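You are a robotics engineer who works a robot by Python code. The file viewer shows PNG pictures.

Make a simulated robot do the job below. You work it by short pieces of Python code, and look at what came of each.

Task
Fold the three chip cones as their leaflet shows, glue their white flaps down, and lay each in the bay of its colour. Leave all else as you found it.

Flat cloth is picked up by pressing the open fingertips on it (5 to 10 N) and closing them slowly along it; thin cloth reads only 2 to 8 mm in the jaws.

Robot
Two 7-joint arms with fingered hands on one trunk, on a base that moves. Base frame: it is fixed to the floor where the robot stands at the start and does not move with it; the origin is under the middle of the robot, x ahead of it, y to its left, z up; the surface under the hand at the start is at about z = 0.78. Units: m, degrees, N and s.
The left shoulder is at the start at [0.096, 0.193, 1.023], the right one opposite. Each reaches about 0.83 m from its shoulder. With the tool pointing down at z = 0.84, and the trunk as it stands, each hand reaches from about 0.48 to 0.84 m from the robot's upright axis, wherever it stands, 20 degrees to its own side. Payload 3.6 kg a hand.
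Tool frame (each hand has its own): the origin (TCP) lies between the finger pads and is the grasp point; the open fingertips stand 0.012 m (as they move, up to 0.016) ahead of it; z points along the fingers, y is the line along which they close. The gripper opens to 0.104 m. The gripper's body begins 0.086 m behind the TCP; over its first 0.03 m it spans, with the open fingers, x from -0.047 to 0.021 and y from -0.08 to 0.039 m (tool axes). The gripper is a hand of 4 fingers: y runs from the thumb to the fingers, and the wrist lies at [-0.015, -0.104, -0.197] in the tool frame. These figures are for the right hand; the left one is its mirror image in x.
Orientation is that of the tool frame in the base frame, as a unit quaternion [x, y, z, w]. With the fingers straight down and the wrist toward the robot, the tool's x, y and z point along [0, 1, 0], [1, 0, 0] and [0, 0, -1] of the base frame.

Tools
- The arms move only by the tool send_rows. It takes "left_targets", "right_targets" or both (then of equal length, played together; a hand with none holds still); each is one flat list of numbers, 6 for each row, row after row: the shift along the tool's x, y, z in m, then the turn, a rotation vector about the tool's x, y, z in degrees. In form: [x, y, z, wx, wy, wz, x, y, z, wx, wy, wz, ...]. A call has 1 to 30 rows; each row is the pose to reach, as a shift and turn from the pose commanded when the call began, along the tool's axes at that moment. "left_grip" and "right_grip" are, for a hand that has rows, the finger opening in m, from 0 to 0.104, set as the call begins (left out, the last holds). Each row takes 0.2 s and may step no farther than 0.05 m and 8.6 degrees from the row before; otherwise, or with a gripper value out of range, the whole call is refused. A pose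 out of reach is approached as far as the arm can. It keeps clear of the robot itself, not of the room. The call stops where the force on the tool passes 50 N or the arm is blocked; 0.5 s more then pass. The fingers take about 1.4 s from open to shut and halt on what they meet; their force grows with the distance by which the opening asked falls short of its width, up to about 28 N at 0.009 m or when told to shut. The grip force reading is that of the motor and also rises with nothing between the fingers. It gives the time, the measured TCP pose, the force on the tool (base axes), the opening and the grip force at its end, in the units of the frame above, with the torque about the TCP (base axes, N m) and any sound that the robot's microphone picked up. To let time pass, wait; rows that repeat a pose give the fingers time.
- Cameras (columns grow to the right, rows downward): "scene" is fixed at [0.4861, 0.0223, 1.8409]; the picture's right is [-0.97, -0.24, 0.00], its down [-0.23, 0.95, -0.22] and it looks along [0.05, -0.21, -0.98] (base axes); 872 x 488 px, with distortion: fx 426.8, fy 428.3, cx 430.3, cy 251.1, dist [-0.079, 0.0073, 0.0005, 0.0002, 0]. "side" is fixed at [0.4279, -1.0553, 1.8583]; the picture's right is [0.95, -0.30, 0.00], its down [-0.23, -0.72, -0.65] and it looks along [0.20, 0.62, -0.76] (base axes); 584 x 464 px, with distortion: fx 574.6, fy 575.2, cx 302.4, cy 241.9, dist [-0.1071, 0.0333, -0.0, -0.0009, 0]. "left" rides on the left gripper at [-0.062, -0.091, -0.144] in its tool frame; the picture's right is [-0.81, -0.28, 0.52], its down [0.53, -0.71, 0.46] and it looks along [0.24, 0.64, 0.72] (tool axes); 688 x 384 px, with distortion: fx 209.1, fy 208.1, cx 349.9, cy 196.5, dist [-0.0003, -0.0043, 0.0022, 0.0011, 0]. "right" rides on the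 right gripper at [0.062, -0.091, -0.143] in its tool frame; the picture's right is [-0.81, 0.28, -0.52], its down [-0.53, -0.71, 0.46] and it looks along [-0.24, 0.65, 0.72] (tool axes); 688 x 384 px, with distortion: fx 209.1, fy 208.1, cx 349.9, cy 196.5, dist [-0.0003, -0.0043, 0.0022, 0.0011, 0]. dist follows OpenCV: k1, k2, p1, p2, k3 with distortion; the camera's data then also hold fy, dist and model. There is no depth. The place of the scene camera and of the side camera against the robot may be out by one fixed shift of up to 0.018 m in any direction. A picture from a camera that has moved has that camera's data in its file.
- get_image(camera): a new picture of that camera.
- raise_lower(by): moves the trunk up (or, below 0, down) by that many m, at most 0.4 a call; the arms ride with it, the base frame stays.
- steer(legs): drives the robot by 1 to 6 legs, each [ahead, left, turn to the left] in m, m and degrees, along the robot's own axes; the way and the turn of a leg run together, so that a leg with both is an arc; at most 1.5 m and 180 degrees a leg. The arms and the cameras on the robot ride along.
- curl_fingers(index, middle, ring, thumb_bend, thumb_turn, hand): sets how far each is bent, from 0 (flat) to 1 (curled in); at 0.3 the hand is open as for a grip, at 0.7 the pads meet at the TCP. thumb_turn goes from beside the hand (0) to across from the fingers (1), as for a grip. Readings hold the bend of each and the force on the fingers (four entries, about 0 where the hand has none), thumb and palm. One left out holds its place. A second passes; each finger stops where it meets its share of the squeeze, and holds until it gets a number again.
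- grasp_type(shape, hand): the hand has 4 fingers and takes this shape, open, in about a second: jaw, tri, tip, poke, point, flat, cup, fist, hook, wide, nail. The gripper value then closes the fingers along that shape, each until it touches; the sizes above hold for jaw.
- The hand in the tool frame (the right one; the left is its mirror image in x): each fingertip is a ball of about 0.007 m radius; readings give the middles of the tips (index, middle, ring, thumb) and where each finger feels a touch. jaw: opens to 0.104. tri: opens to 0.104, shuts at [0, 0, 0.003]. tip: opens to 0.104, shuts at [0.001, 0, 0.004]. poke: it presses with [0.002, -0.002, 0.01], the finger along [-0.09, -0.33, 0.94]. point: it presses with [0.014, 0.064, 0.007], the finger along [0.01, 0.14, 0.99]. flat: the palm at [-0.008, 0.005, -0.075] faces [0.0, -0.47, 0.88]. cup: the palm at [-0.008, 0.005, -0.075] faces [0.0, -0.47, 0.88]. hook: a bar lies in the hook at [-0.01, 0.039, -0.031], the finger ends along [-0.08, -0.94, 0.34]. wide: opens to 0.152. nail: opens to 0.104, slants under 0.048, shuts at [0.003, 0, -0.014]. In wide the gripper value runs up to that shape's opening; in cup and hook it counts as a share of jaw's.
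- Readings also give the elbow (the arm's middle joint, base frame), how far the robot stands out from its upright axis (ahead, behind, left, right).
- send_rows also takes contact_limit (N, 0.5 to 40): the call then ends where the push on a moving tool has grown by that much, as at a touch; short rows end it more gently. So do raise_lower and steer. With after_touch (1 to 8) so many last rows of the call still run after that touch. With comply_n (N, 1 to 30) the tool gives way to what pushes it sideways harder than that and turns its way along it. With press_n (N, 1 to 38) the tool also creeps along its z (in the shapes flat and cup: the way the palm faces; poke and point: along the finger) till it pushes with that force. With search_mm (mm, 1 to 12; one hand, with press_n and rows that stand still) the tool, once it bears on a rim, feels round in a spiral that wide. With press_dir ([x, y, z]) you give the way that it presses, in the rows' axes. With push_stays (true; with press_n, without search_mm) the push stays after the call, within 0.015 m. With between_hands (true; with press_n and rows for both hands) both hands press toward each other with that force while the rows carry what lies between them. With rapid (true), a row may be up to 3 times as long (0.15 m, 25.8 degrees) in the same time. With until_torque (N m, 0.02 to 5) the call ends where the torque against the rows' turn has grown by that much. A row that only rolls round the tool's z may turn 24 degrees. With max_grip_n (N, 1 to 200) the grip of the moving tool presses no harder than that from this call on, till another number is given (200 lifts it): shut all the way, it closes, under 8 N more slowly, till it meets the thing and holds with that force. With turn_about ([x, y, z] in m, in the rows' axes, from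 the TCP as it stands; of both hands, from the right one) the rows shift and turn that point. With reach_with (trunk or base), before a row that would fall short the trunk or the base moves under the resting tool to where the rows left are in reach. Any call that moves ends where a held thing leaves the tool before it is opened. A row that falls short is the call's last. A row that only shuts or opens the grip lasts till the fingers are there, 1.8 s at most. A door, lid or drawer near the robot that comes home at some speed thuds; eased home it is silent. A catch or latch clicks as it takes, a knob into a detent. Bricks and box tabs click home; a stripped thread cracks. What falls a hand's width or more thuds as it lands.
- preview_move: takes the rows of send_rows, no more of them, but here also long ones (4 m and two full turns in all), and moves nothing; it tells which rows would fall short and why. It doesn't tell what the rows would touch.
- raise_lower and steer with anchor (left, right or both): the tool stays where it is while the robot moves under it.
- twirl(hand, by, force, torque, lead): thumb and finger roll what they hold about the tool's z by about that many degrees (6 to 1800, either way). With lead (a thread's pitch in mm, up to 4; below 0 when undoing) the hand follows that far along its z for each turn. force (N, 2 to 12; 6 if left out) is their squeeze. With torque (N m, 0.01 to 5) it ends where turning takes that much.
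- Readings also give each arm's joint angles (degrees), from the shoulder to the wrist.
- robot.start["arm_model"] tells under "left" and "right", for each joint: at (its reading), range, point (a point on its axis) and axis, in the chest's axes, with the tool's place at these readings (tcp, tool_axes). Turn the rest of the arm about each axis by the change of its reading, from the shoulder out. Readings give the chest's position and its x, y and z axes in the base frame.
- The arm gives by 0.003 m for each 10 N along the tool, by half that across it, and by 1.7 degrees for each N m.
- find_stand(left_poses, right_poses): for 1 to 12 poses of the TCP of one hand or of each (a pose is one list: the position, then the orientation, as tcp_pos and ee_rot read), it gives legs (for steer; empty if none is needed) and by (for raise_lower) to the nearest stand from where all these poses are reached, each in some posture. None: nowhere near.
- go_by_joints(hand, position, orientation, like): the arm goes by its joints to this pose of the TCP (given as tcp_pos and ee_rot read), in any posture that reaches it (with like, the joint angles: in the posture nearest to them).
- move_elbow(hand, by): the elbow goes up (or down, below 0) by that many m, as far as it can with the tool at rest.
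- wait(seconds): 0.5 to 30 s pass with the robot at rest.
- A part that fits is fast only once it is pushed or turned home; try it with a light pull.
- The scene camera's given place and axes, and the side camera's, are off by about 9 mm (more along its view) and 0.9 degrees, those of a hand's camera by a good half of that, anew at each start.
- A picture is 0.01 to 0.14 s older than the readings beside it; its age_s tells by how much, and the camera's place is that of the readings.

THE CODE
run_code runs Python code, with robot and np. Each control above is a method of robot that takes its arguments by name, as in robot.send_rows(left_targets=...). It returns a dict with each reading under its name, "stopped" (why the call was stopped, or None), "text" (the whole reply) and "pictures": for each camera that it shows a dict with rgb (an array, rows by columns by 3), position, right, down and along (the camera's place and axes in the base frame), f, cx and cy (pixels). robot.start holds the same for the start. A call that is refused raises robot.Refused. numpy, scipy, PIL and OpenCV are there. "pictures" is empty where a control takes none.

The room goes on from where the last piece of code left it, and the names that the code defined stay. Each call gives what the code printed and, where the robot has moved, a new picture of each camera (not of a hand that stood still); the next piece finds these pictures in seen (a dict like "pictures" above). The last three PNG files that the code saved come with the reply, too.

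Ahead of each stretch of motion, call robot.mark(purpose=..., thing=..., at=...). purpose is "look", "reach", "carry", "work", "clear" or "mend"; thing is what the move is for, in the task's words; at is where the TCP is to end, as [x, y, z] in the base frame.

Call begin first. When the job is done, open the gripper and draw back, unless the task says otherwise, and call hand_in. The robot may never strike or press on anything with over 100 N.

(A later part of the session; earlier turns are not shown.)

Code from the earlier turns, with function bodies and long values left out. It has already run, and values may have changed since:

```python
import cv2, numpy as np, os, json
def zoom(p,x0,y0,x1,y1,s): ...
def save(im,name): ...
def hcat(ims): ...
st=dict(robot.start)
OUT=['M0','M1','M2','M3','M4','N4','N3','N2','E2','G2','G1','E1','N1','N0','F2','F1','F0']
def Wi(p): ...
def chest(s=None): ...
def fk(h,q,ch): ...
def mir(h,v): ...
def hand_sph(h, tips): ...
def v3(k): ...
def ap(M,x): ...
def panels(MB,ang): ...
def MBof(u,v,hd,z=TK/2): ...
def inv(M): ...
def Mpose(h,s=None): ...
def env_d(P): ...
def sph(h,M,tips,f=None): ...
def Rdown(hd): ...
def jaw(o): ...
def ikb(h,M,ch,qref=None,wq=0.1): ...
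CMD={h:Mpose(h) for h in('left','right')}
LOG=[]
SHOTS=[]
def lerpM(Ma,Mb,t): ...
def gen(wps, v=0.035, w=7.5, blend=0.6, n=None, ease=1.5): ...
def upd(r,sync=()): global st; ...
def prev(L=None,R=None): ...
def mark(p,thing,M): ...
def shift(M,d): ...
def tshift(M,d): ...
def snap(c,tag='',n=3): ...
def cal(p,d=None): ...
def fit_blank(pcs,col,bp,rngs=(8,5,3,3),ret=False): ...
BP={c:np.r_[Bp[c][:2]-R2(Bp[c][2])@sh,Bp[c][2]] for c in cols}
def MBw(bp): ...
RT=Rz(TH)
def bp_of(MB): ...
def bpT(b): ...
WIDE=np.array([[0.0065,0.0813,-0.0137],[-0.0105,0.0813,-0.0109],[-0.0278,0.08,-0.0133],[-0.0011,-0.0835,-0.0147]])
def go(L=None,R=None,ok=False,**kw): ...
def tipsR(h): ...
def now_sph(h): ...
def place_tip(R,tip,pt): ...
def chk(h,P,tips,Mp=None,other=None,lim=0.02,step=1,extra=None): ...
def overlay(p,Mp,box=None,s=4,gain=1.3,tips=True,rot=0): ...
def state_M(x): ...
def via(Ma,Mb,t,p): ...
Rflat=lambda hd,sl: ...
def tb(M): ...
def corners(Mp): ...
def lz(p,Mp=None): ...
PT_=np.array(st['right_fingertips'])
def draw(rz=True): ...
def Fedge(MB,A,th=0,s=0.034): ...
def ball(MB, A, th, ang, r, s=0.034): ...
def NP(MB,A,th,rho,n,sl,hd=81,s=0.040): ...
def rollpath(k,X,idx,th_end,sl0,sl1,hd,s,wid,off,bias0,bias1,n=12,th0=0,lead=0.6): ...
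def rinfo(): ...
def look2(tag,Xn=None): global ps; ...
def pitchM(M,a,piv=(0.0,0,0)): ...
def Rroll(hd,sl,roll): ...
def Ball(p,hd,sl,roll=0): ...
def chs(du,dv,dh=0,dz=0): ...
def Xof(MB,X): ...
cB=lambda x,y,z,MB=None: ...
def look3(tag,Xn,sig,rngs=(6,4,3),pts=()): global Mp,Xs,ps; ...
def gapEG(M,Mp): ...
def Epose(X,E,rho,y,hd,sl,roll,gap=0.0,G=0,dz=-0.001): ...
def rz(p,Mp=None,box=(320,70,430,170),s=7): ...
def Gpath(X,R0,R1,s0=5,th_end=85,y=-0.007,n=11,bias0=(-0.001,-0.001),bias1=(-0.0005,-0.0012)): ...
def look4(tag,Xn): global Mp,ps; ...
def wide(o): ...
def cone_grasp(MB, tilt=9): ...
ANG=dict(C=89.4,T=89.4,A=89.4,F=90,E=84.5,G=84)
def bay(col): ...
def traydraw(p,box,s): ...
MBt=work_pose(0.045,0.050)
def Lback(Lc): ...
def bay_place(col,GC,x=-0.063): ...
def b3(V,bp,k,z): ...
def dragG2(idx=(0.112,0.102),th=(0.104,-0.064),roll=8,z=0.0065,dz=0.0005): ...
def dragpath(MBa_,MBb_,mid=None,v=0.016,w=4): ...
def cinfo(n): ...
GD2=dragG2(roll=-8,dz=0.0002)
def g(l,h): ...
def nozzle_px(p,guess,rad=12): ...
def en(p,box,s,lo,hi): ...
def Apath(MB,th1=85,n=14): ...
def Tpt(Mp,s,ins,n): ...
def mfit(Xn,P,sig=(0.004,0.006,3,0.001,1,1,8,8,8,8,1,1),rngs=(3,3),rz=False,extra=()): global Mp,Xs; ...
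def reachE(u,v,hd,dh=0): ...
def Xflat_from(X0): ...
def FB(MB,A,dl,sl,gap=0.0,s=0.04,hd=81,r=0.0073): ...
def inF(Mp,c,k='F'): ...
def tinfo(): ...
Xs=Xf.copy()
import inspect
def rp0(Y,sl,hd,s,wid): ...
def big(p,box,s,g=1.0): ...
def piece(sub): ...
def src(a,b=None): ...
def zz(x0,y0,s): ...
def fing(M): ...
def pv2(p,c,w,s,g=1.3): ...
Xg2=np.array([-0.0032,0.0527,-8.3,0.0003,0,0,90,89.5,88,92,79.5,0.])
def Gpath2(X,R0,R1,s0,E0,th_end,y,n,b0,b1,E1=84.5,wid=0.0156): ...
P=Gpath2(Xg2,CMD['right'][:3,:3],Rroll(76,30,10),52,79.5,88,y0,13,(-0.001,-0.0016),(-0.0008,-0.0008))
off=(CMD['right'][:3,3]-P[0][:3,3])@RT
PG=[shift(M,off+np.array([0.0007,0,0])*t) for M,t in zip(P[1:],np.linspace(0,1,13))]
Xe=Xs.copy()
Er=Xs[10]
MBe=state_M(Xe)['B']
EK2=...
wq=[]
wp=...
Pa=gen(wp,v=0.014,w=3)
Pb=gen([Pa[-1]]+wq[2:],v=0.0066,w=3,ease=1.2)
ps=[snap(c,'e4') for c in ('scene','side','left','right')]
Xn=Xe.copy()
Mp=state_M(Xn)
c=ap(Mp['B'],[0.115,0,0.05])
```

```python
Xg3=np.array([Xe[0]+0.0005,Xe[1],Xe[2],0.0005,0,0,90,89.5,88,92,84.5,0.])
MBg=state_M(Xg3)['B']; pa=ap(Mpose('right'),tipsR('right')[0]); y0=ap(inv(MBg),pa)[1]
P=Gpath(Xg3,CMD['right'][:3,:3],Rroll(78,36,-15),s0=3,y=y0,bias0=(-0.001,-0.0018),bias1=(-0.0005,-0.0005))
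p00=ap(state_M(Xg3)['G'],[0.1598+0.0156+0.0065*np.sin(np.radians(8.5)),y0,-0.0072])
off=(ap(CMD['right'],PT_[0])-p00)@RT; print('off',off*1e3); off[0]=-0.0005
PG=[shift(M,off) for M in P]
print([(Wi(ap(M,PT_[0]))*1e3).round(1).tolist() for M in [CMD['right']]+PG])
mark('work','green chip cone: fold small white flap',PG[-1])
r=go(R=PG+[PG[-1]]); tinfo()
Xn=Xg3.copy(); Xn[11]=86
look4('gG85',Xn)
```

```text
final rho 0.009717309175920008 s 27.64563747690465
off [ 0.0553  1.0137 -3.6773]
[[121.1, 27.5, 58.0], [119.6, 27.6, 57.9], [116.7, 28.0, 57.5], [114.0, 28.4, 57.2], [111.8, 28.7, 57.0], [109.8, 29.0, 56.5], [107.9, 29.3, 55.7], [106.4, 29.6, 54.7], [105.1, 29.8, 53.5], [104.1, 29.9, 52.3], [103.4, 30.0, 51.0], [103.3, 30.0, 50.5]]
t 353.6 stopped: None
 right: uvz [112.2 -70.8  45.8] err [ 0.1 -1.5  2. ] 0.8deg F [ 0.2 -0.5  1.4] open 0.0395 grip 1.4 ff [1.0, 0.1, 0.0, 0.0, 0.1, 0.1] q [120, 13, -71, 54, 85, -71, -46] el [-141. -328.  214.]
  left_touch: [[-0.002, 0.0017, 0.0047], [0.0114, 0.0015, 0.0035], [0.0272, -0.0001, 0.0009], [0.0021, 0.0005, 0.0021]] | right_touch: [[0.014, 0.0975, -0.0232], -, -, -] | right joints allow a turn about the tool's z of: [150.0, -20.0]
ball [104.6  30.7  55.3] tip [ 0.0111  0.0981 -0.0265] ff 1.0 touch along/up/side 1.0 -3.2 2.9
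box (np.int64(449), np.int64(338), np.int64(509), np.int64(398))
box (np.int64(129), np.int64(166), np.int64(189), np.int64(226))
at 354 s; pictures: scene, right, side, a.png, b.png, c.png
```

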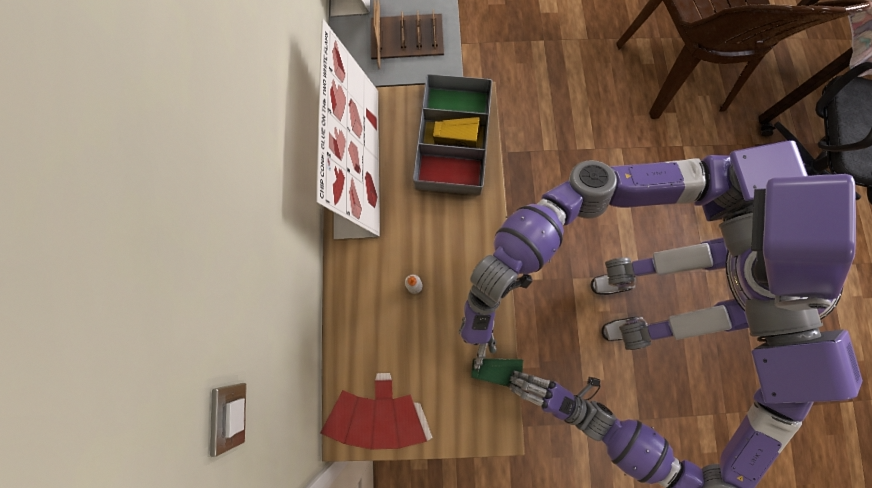

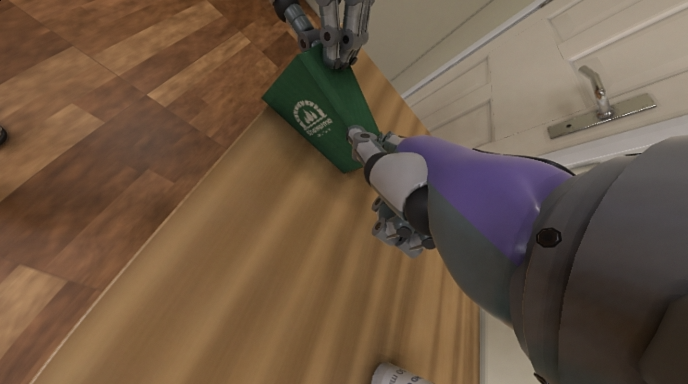

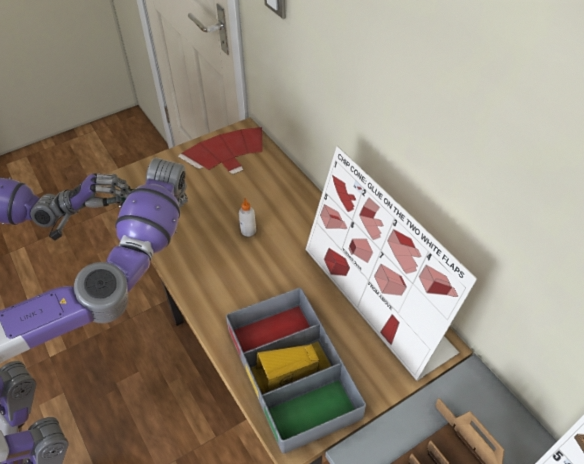

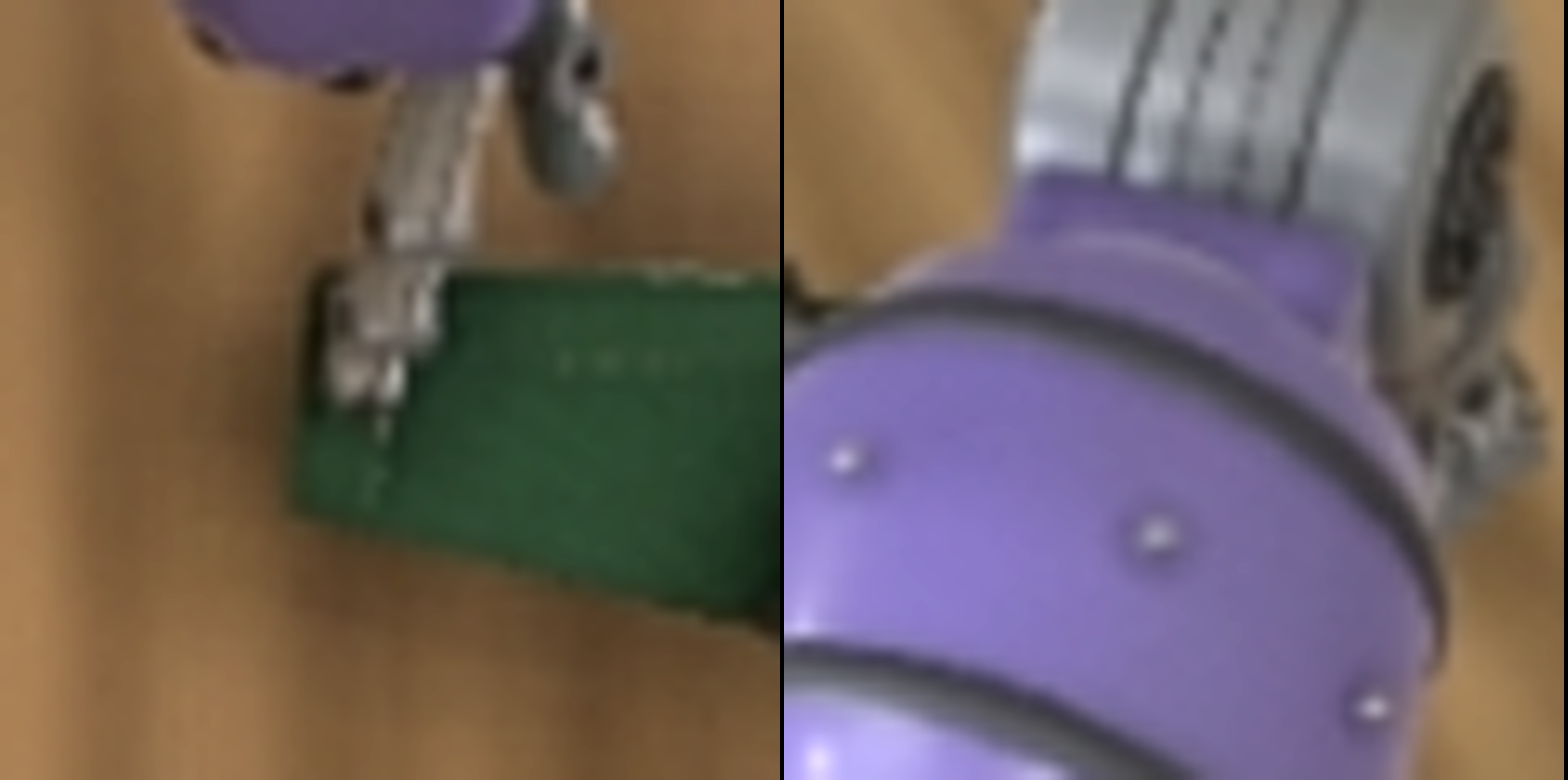

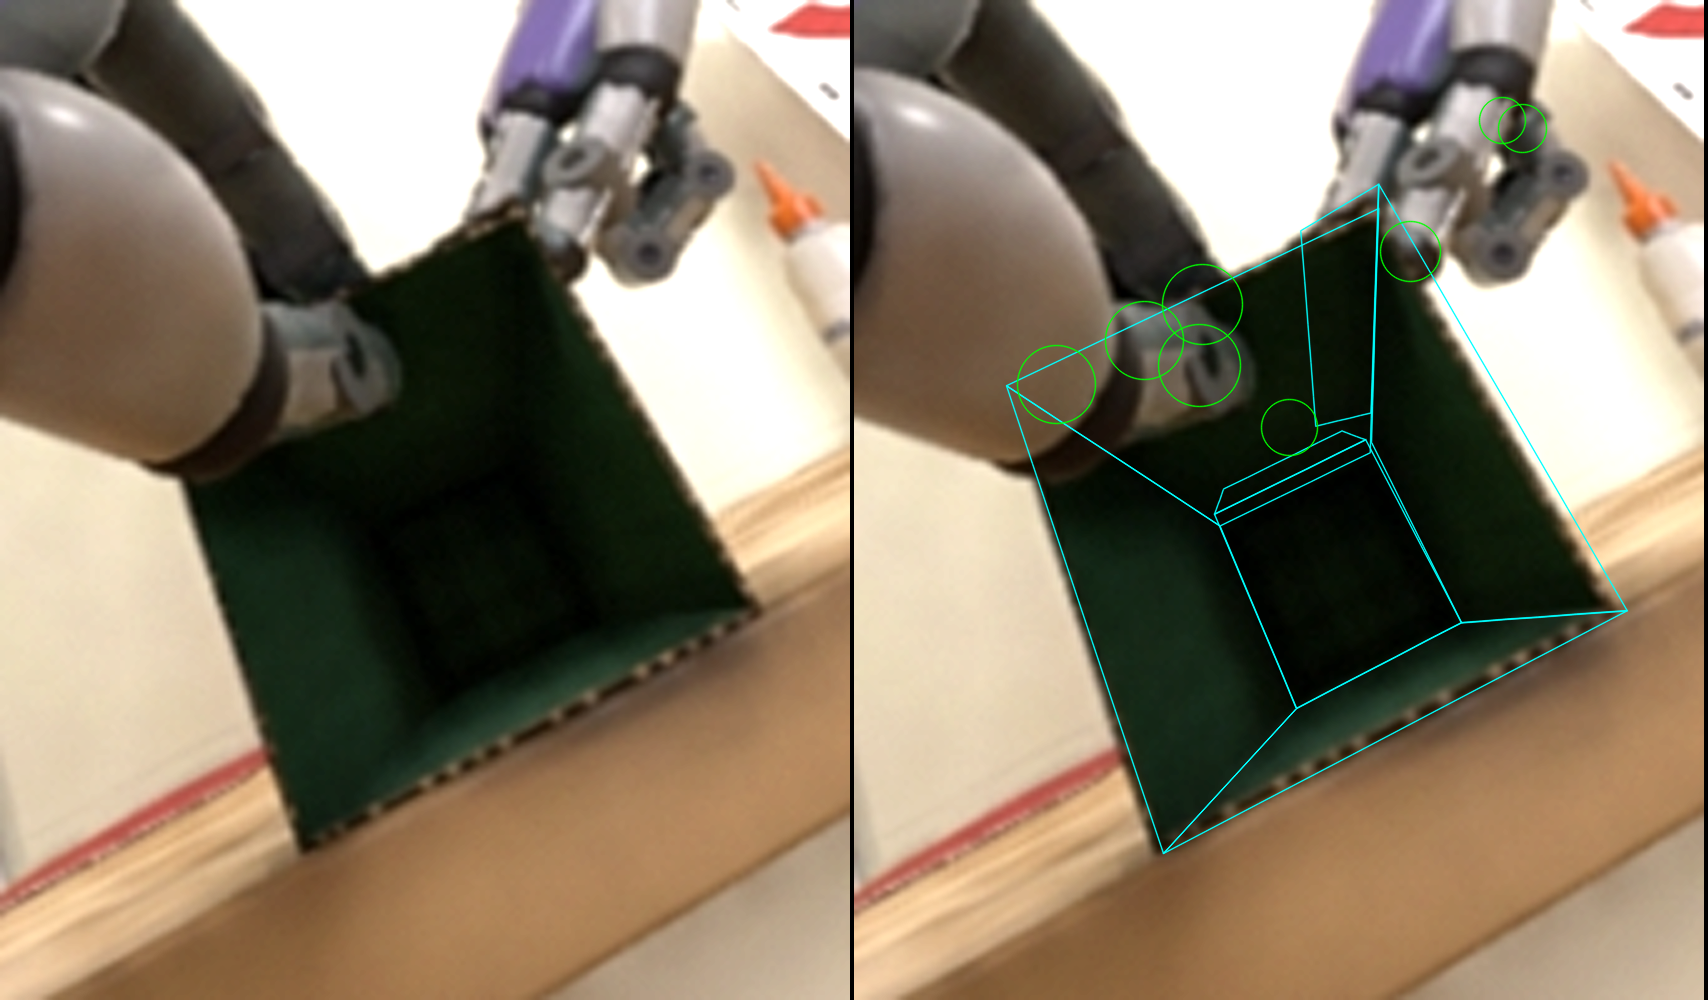

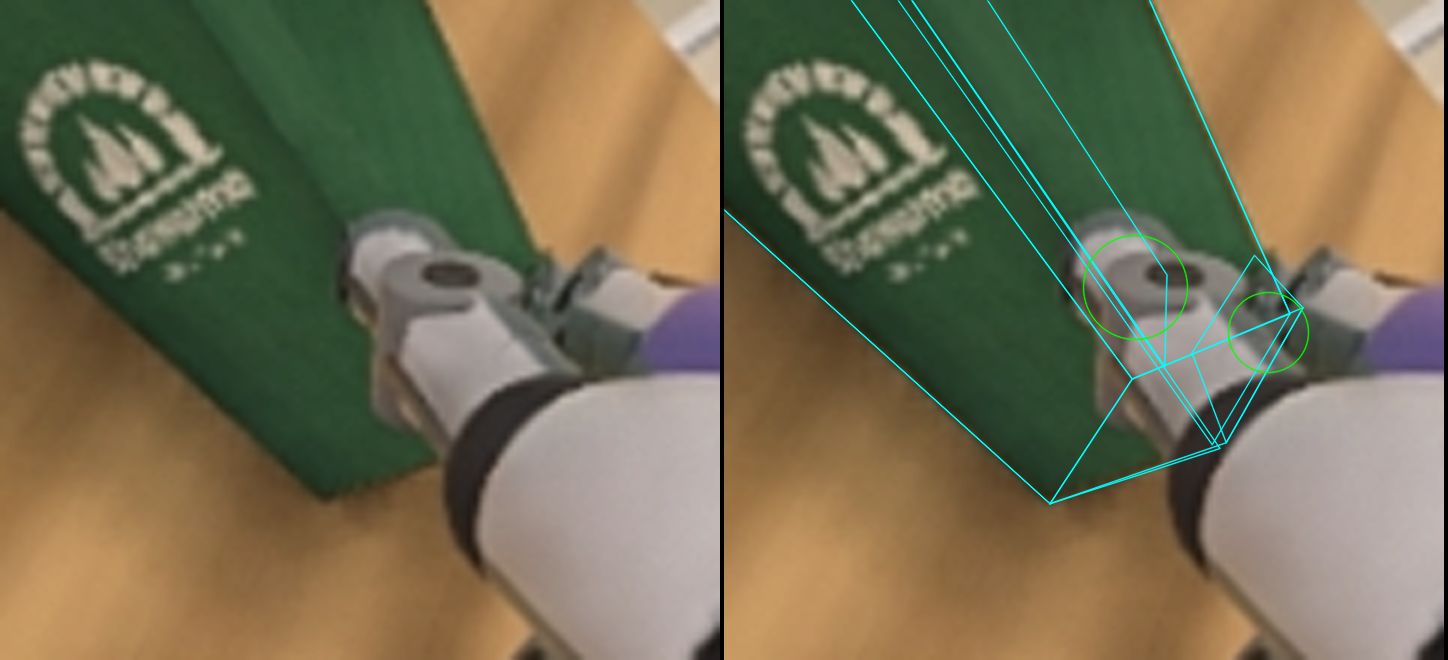

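```python
nG=state_M(Xn)['G'][:3,2]; print(nG@RT)
Mpz=shift(CMD['right'],[0,-0.001,0]); Mpz[:3,3]+=nG*0.0055
mark('work','green chip cone: press small white flap',Mpz)
r=go(R=[lerpM(CMD['right'],Mpz,t) for t in (0.4,0.8,1)]); tinfo()
```

```text
[-0.1621  0.032  -0.9862]
t 354.4 stopped: None
 right: uvz [110.8 -70.5  41. ] err [-0.5 -0.4  2.7] 0.9deg F [ 1.  -0.7  2.7] open 0.0401 grip 1.4 ff [2.5, 0.0, 0.0, 0.0, 0.1, 0.0] q [119, 13, -71, 55, 85, -70, -45] el [-144. -328.  210.]
  left_touch: [[-0.0021, 0.0024, 0.0036], [0.0111, 0.0016, 0.0041], [0.027, -0.0002, 0.0014], [0.0017, 0.0001, 0.0016]] | right_touch: [[0.0118, 0.0987, -0.023], -, -, -] | right joints allow a turn about the tool's z of: [150.0, -20.0]
ball [103.3  29.9  51.2] tip [ 0.0108  0.097  -0.0268] ff 2.5 touch along/up/side 3.3 -2.5 1.0
at 354 s; pictures: scene, right, side
```

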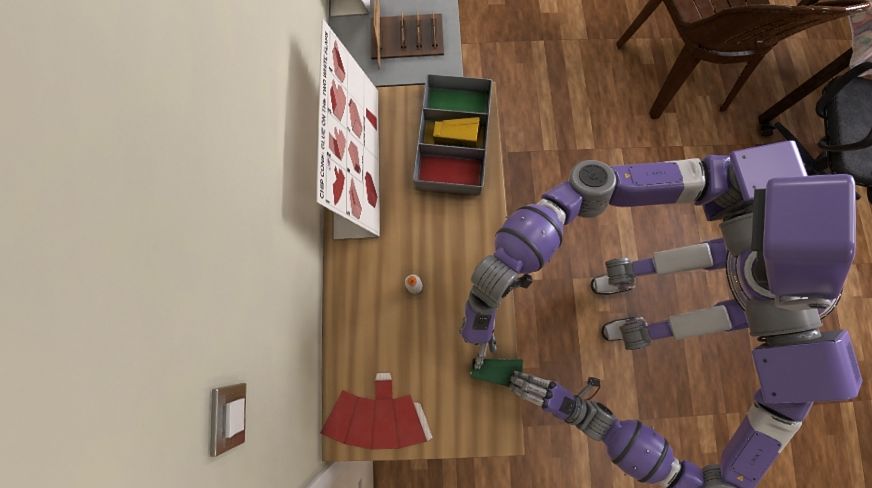

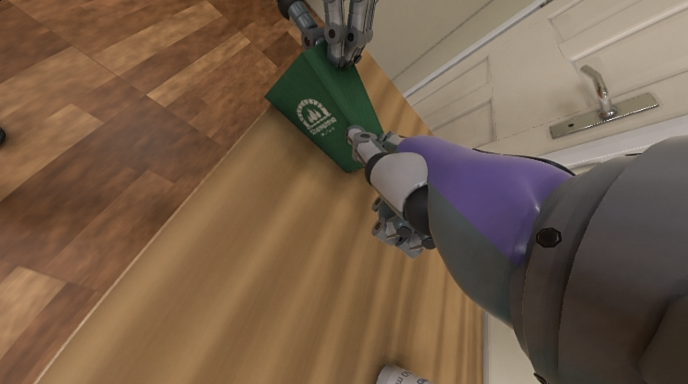

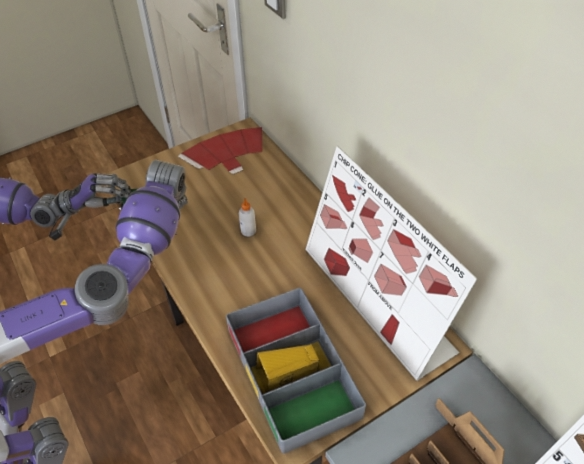

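```python
r=upd(robot.wait(seconds=8)); tinfo()
Mu=CMD['right'].copy(); Mu[:3,3]+=-nG*0.013
mark('clear','green chip cone: small white flap',Mu)
r=go(R=[lerpM(CMD['right'],Mu,t) for t in (0.3,0.75,1)]); tinfo()
Xn[11]=90
look4('gGtest',Xn)
```

```text
ball [102.7  32.6  52.2] tip [ 0.0111  0.0991 -0.0282] ff 2.6 touch along/up/side 2.7 -4.8 1.1
t 363.5 stopped: None
 right: uvz [112.9 -72.   53.5] err [-0.4 -1.5  2.3] 0.5deg F [-0.4 -0.1  1. ] open 0.0395 grip 0.1 ff [0.0, 0.0, 0.1, 0.0, 0.0, 0.0] q [121, 13, -70, 53, 85, -72, -46] el [-141. -326.  217.]
  left_touch: [[-0.0011, 0.002, 0.0038], [0.0111, 0.002, 0.0035], [0.0272, -0.0004, 0.0014], [0.0019, 0.0005, 0.0014]] | right joints allow a turn about the tool's z of: [150.0, -20.0]
ball [104.6  28.5  62.1] tip [ 0.0117  0.0971 -0.026 ] ff 0.0 no touch reading
box (np.int64(449), np.int64(338), np.int64(509), np.int64(398))
box (np.int64(129), np.int64(166), np.int64(189), np.int64(226))
at 363 s; pictures: scene, right, side, a.png, b.png, c.png
```

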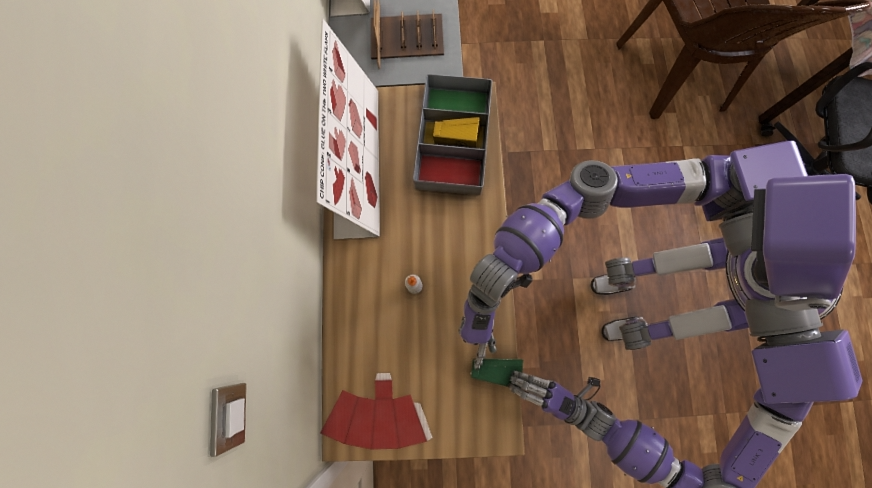

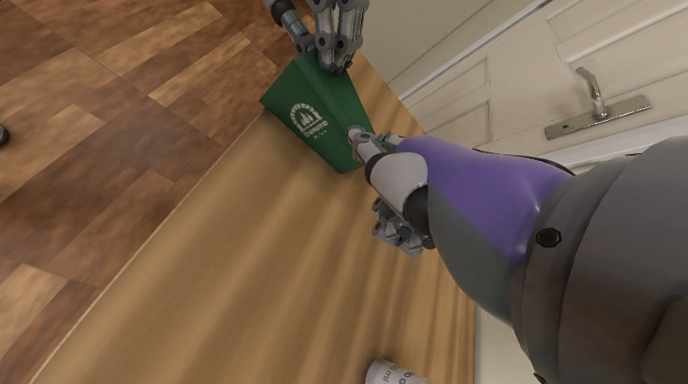

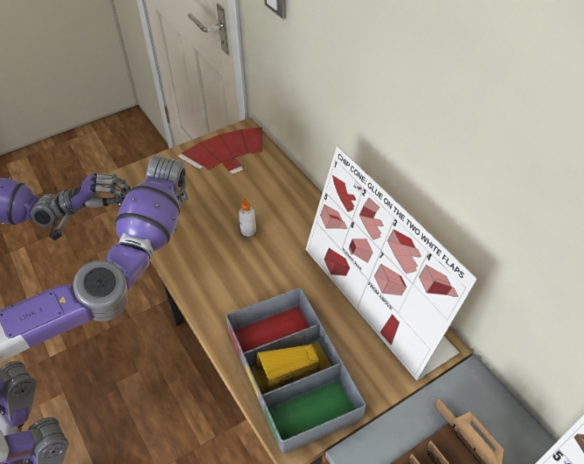

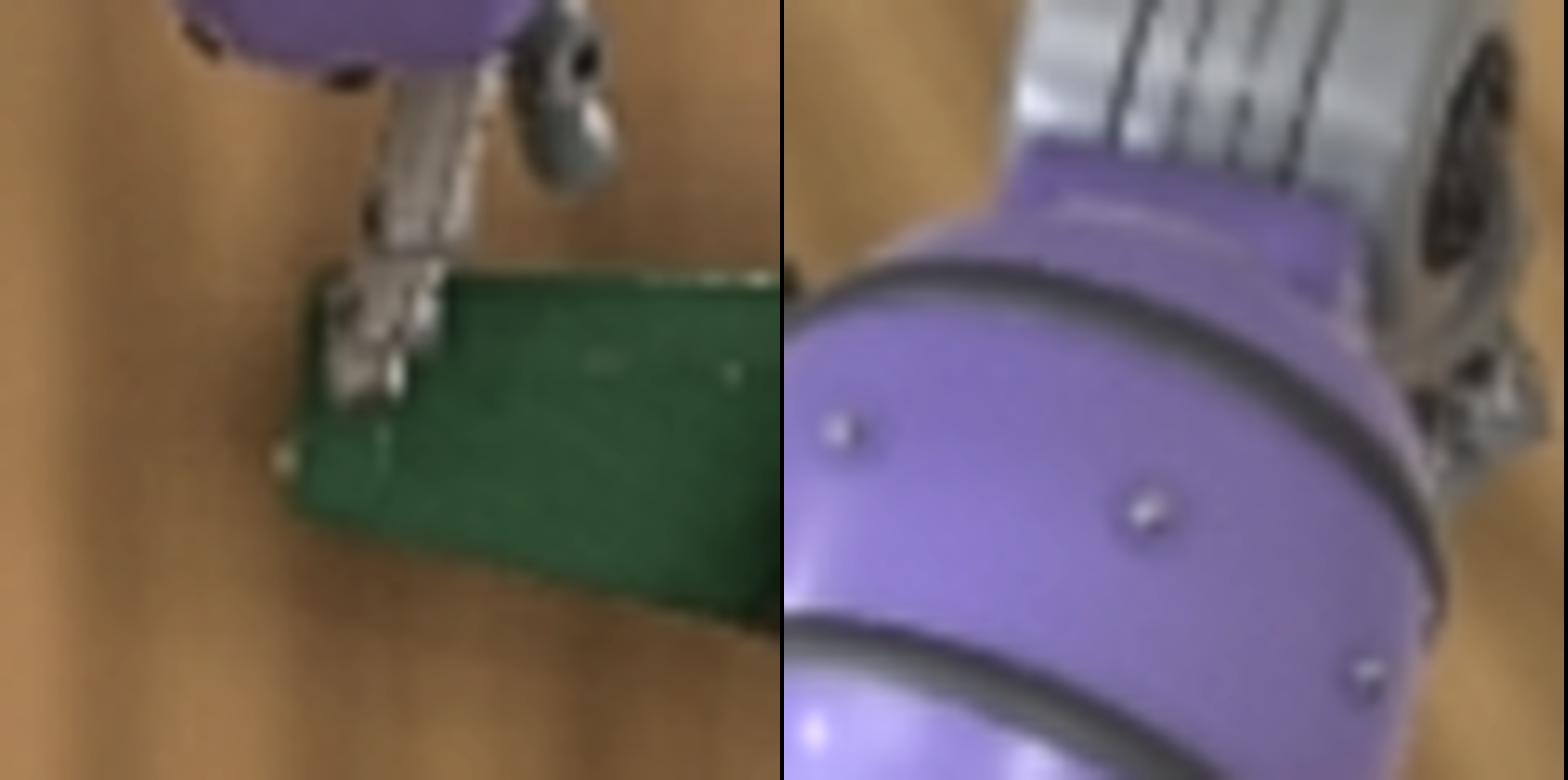

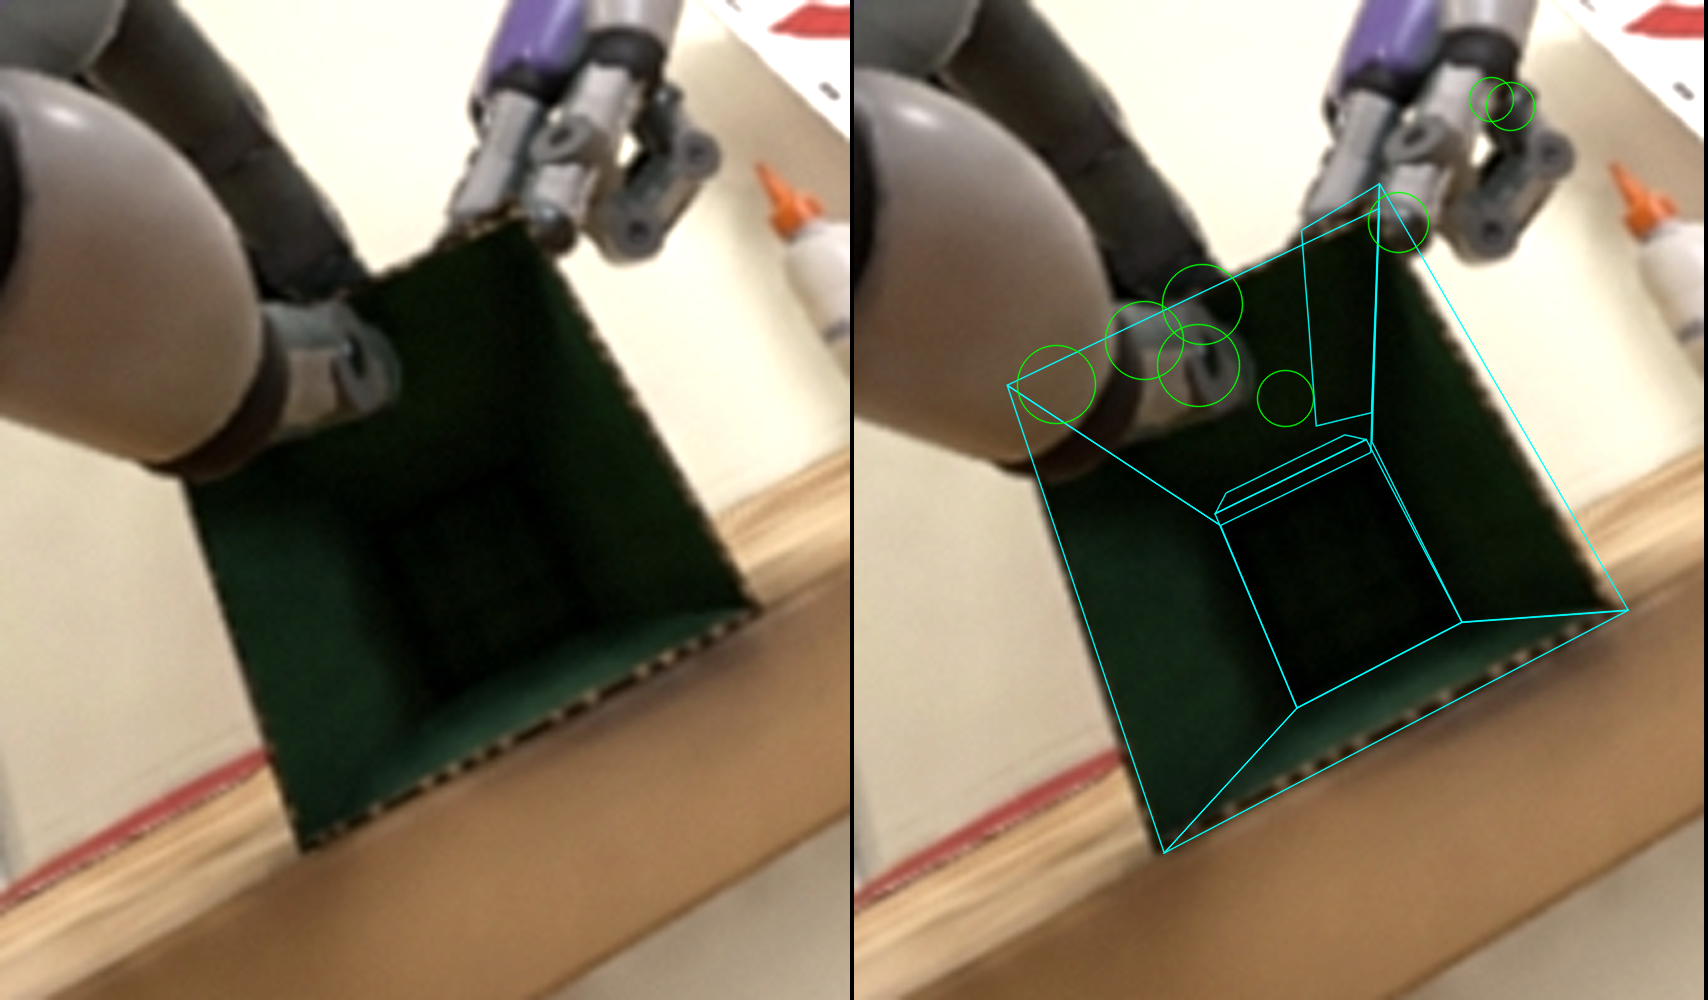

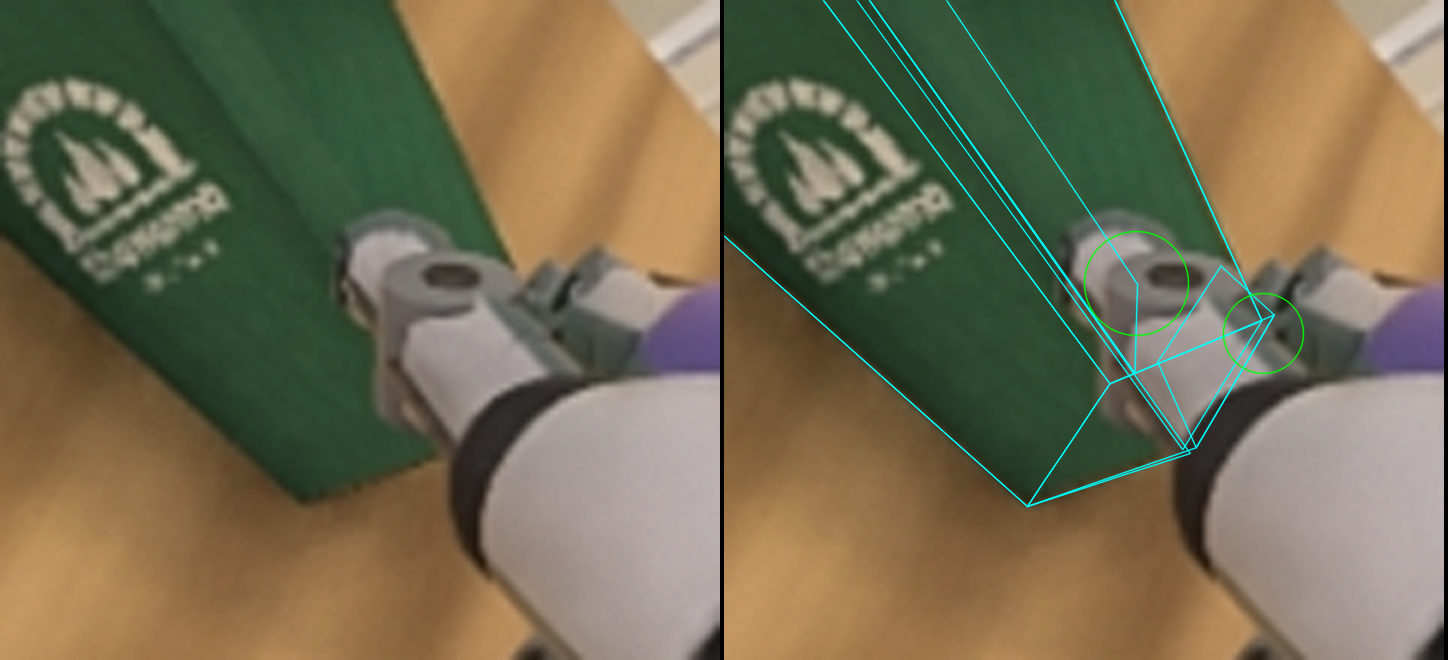

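```python
save(hcat([np.clip(zoom(SHOTS[i],260,150,480,384,4)*1.3,0,255).astype(np.uint8) for i in (71,280)]),'a.png')
ps=[snap(c,'r0') for c in ('scene','side')]
br=fit_blank([cal(p) for p in ps],'red',BP['red']); print(bpT(br),bpT(BP['red']),bpT(bp_of(MBt)))
MBr=MBw(br); save(hcat([overlay(ps[0],panels(MBr,{}),box=(310,360,450,470),s=6),overlay(ps[1],panels(MBr,{}),box=(160,100,290,210),s=6)]),'b.png')
ch=chest()
for u_ in (0.22,0.20,0.18,0.16,0.14):
    print(u_,[ (v_,round(float(ikb('right',MBof(u_,v_,-89.7)@GD2,ch)[1]))) for v_ in (0.20,0.17,0.14,0.11,0.08)])
print({k:np.round(np.array(v)*1000,1).tolist() for k,v in V.items()})
for l in LOG:
    if l.get('right_shape')=='flat': print(l['right_fingertips'],l['right_bend']); break
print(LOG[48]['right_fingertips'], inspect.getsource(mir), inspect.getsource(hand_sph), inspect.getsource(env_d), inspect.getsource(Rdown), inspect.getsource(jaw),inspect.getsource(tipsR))
```

```text
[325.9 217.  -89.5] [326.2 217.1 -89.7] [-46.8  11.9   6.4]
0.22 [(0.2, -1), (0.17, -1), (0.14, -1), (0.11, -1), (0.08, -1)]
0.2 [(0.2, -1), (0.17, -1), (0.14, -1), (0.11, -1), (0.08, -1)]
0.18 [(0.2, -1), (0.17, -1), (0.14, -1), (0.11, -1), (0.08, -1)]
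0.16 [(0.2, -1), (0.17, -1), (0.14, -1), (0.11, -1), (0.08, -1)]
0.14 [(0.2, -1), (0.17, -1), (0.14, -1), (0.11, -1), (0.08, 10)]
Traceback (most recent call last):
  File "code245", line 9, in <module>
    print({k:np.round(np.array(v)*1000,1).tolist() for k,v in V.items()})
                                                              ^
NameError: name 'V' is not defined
at 363 s; pictures: a.png, b.png
```

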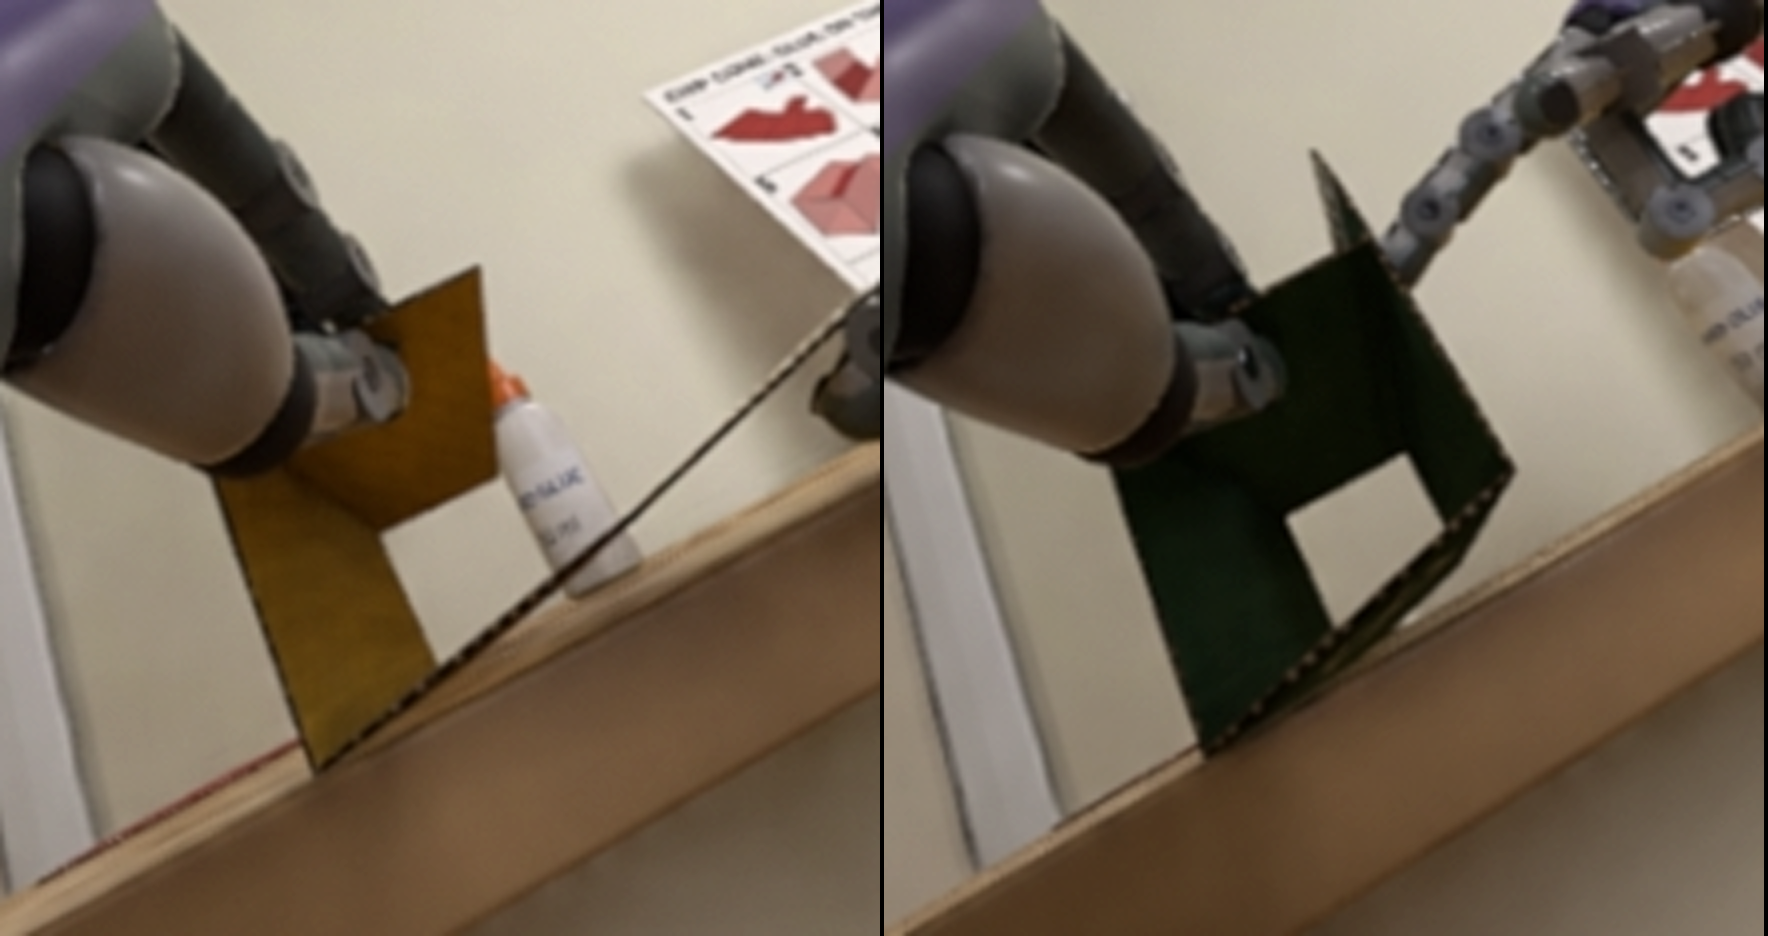

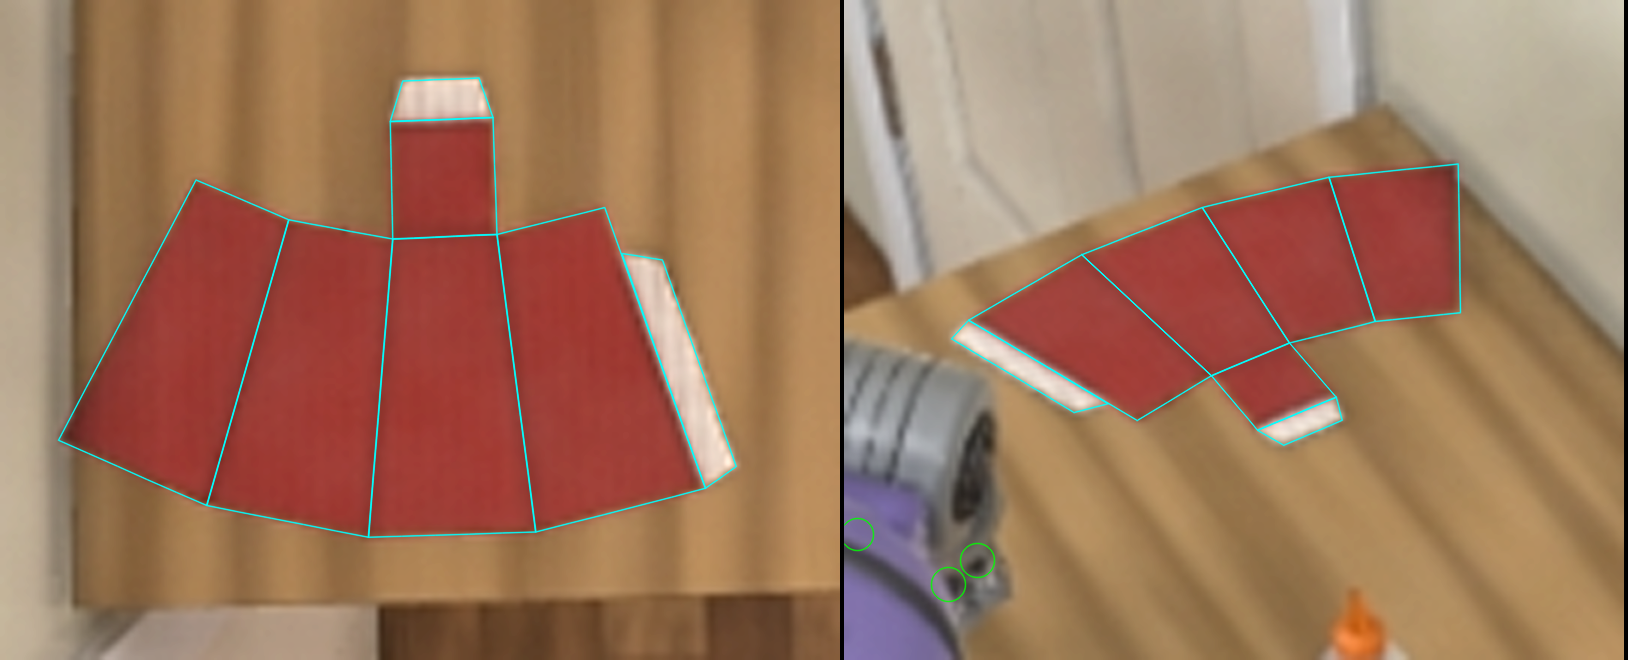

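```python
print(LOG[48]['right_fingertips'],LOG[48]['right_bend']); 
print({k:(np.array(v3(k))[:2]*1e3).round().tolist() for k in OUT})
ch=chest()
for u_ in (0.15,0.135,0.12):
    print(u_,[ (v_,round(float(ikb('right',MBof(u_,v_,-89.7)@GD2,ch)[1]))) for v_ in (0.12,0.10,0.08,0.06,0.04)])
```

```text
[[0.0114, 0.0918, -0.0204], [-0.0112, 0.103, -0.0162], [-0.0319, 0.0909, -0.0182], [0.0451, 0.0531, -0.0455]] [0.05, 0.03, 0.06, 0.34, 0.22]
{'M0': [14.0, -100.0], 'M1': [0.0, -33.0], 'M2': [0.0, 33.0], 'M3': [14.0, 97.0], 'M4': [41.0, 157.0], 'N4': [140.0, 100.0], 'N3': [123.0, 62.0], 'N2': [114.0, 21.0], 'E2': [160.0, 20.0], 'G2': [175.0, 15.0], 'G1': [175.0, -16.0], 'E1': [160.0, -21.0], 'N1': [114.0, -21.0], 'N0': [123.0, -65.0], 'F2': [105.0, -71.0], 'F1': [102.0, -87.0], 'F0': [22.0, -113.0]}
0.15 [(0.12, -1), (0.1, -1), (0.08, -1), (0.06, 14), (0.04, 20)]
0.135 [(0.12, -1), (0.1, -1), (0.08, 13), (0.06, 19), (0.04, 24)]
0.12 [(0.12, -1), (0.1, 12), (0.08, 18), (0.06, 23), (0.04, 25)]
at 363 s; pictures: none, as the robot has not moved
```

```python
FLAT=np.array([[0.0124,0.096,-0.0248],[-0.0112,0.105,-0.0185],[-0.033,0.0955,-0.0235],[0.0406,0.0573,-0.0494]])
MBgc=MBof(-0.004,0.0527,-8.5,0.001); Mpg=panels(MBgc,ANG); Mg=cone_grasp(MBgc); Mab=shift(Mg,[0,0,0.06])
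pA=np.array([0.060,-0.052,0.0077])
def Lflat(MB,hd,sl,dz=0,tip=None): return shift(place_tip(Rflat(hd,sl),mir('left',FLAT[1] if tip is None else tip),ap(MB,pA)),[0,0,dz])
MBr2=MBof(0.13,0.06,-89.5)
for hd in (10,0,-10,-20,-30):
    print(hd,[(sl,round(float(ikb('left',Lflat(MBr,hd,sl),ch)[1])),round(float(ikb('left',Lflat(MBr2,hd,sl),ch)[1]))) for sl in (20,28,36)])
print(tb(Mab),tb(Mg),tb(CMD['left']),st['left_joint angles'],(RT.T@CMD['left'][:3,:3]).round(2),(RT.T@Rflat(0,28)).round(2))
```

```text
10 [(20, 42, 26), (28, 38, 25), (36, 17, 25)]
0 [(20, 45, 27), (28, 41, 26), (36, -1, 25)]
-10 [(20, 45, 27), (28, 32, 27), (36, -1, 26)]
-20 [(20, 28, 30), (28, -1, 32), (36, -1, 26)]
-30 [(20, -1, 35), (28, -1, 35), (36, -1, 27)]
[ 59.   53.9 108. ] [59.  53.9 48. ] [16.  53.3 60.6] [76.7, 57.0, -67.4, 104.4, -103.4, -35.5, 161.7] [[ 0.47  0.25  0.85]
 [ 0.88 -0.14 -0.45]
 [ 0.01  0.96 -0.29]] [[-0.  1.  0.]
 [ 1. -0.  0.]
 [ 0.  0. -1.]]
at 363 s; pictures: none, as the robot has not moved
```

```python
Lc=CMD['left']; Lr=Lflat(MBr,-6,24); Lh=shift(Lr,[-0.02,0,0.062]); print(tb(Lr),tb(Lh))
Lb=tshift(Lc,[0,0,-0.036])
PL=[Lc,Lc]+gen([Lc,Lb,via(Lb,Lh,0.2,[-0.025,0.125,0.095]),via(Lb,Lh,0.6,[0.05,0.175,0.085]),Lh],v=0.024,w=7.5); n=len(PL); print(n,[tb(M).round().tolist() for M in PL[::2]])
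Rc=CMD['right']
PR=gen([Rc,shift(lerpM(Rc,Mab,0.1),[0.003,-0.003,0.03]),shift(lerpM(Rc,Mab,0.55),[0.02,-0.01,0.04]),Mab],n=n-1)
PR=[Rc]+PR
QL=chk('left',PL,jaw(0.034),Mp=Mpg)
chk('right',PR,tipsR('right'),Mp=Mpg,other=[sph('left',M,jaw(0.034),fk('left',q,chest())) for M,q in zip(PL,QL)],lim=0.04); prev(L=PL,R=PR)
PL2=gen([Lh,shift(Lr,[-0.003,0,0.015]),shift(Lr,[0,0,-0.003])],v=0.016); PR2=gen([Mab,Mg],n=len(PL2))
QL2=chk('left',PL2,FLAT,Mp=Mpg,lim=0.04)
chk('right',PR2,WIDE,other=[sph('left',M,FLAT,fk('left',q,chest())) for M,q in zip(PL2,QL2)],lim=0.06);
```

```text
[170.3 156.3 -17.5] [150.3 156.3  44.5]
16 [[16.0, 53.0, 61.0], [9.0, 57.0, 63.0], [-18.0, 87.0, 78.0], [-16.0, 126.0, 92.0], [18.0, 153.0, 89.0], [57.0, 168.0, 80.0], [100.0, 166.0, 65.0], [143.0, 158.0, 47.0]]
left 16 rows margin 10 maxstep 37 (array([  81.,   58.,  -73.,  104., -102.,  -38.,  162.]), array([ 134.,   33., -107.,   59.,   92.,  -42.,   16.]))
    C:15(th6@0) T:12(idx7@0) F:13(idx7@0)
right 16 rows margin 10 maxstep 10 (array([121.,  12., -71.,  52.,  85., -72., -46.]), array([136., -13., -90.,  41.,  71., -86.,  70.]))
    C:23(idx7@0) T:6(idx7@0) A:12(idx7@0) F:13(idx7@0) E:7(idx7@0) G:3(idx7@0) other:8(cam/wrist@15)
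preview: every row is in reach
left fingertips at the last pose, as now bent (base frame): [[0.421, 0.19, 0.821], [0.418, 0.203, 0.821], [0.415, 0.218, 0.824], [0.409, 0.191, 0.821]]
right fingertips at the last pose, as now bent (base frame): [[0.449, 0.09, 0.901], [0.355, 0.056, 0.947], [0.354, 0.041, 0.953], [0.409, 0.113, 0.927]]
left 6 rows margin 0 maxstep 5 (array([  99.,   13.,  -13.,   58., -154.,   77.,  172.]), array([  98.,    9.,   -9.,   46., -158.,   66.,  166.]))
    table:-2(mid7@5)
right 6 rows margin 10 maxstep 2 (array([131., -13., -79.,  41.,  59., -90.,  68.]), array([128., -12., -87.,  44.,  62., -84.,  73.]))
    other:0(cam/arm0@5) table:39(mid7@5)
at 363 s; pictures: scene, side
```

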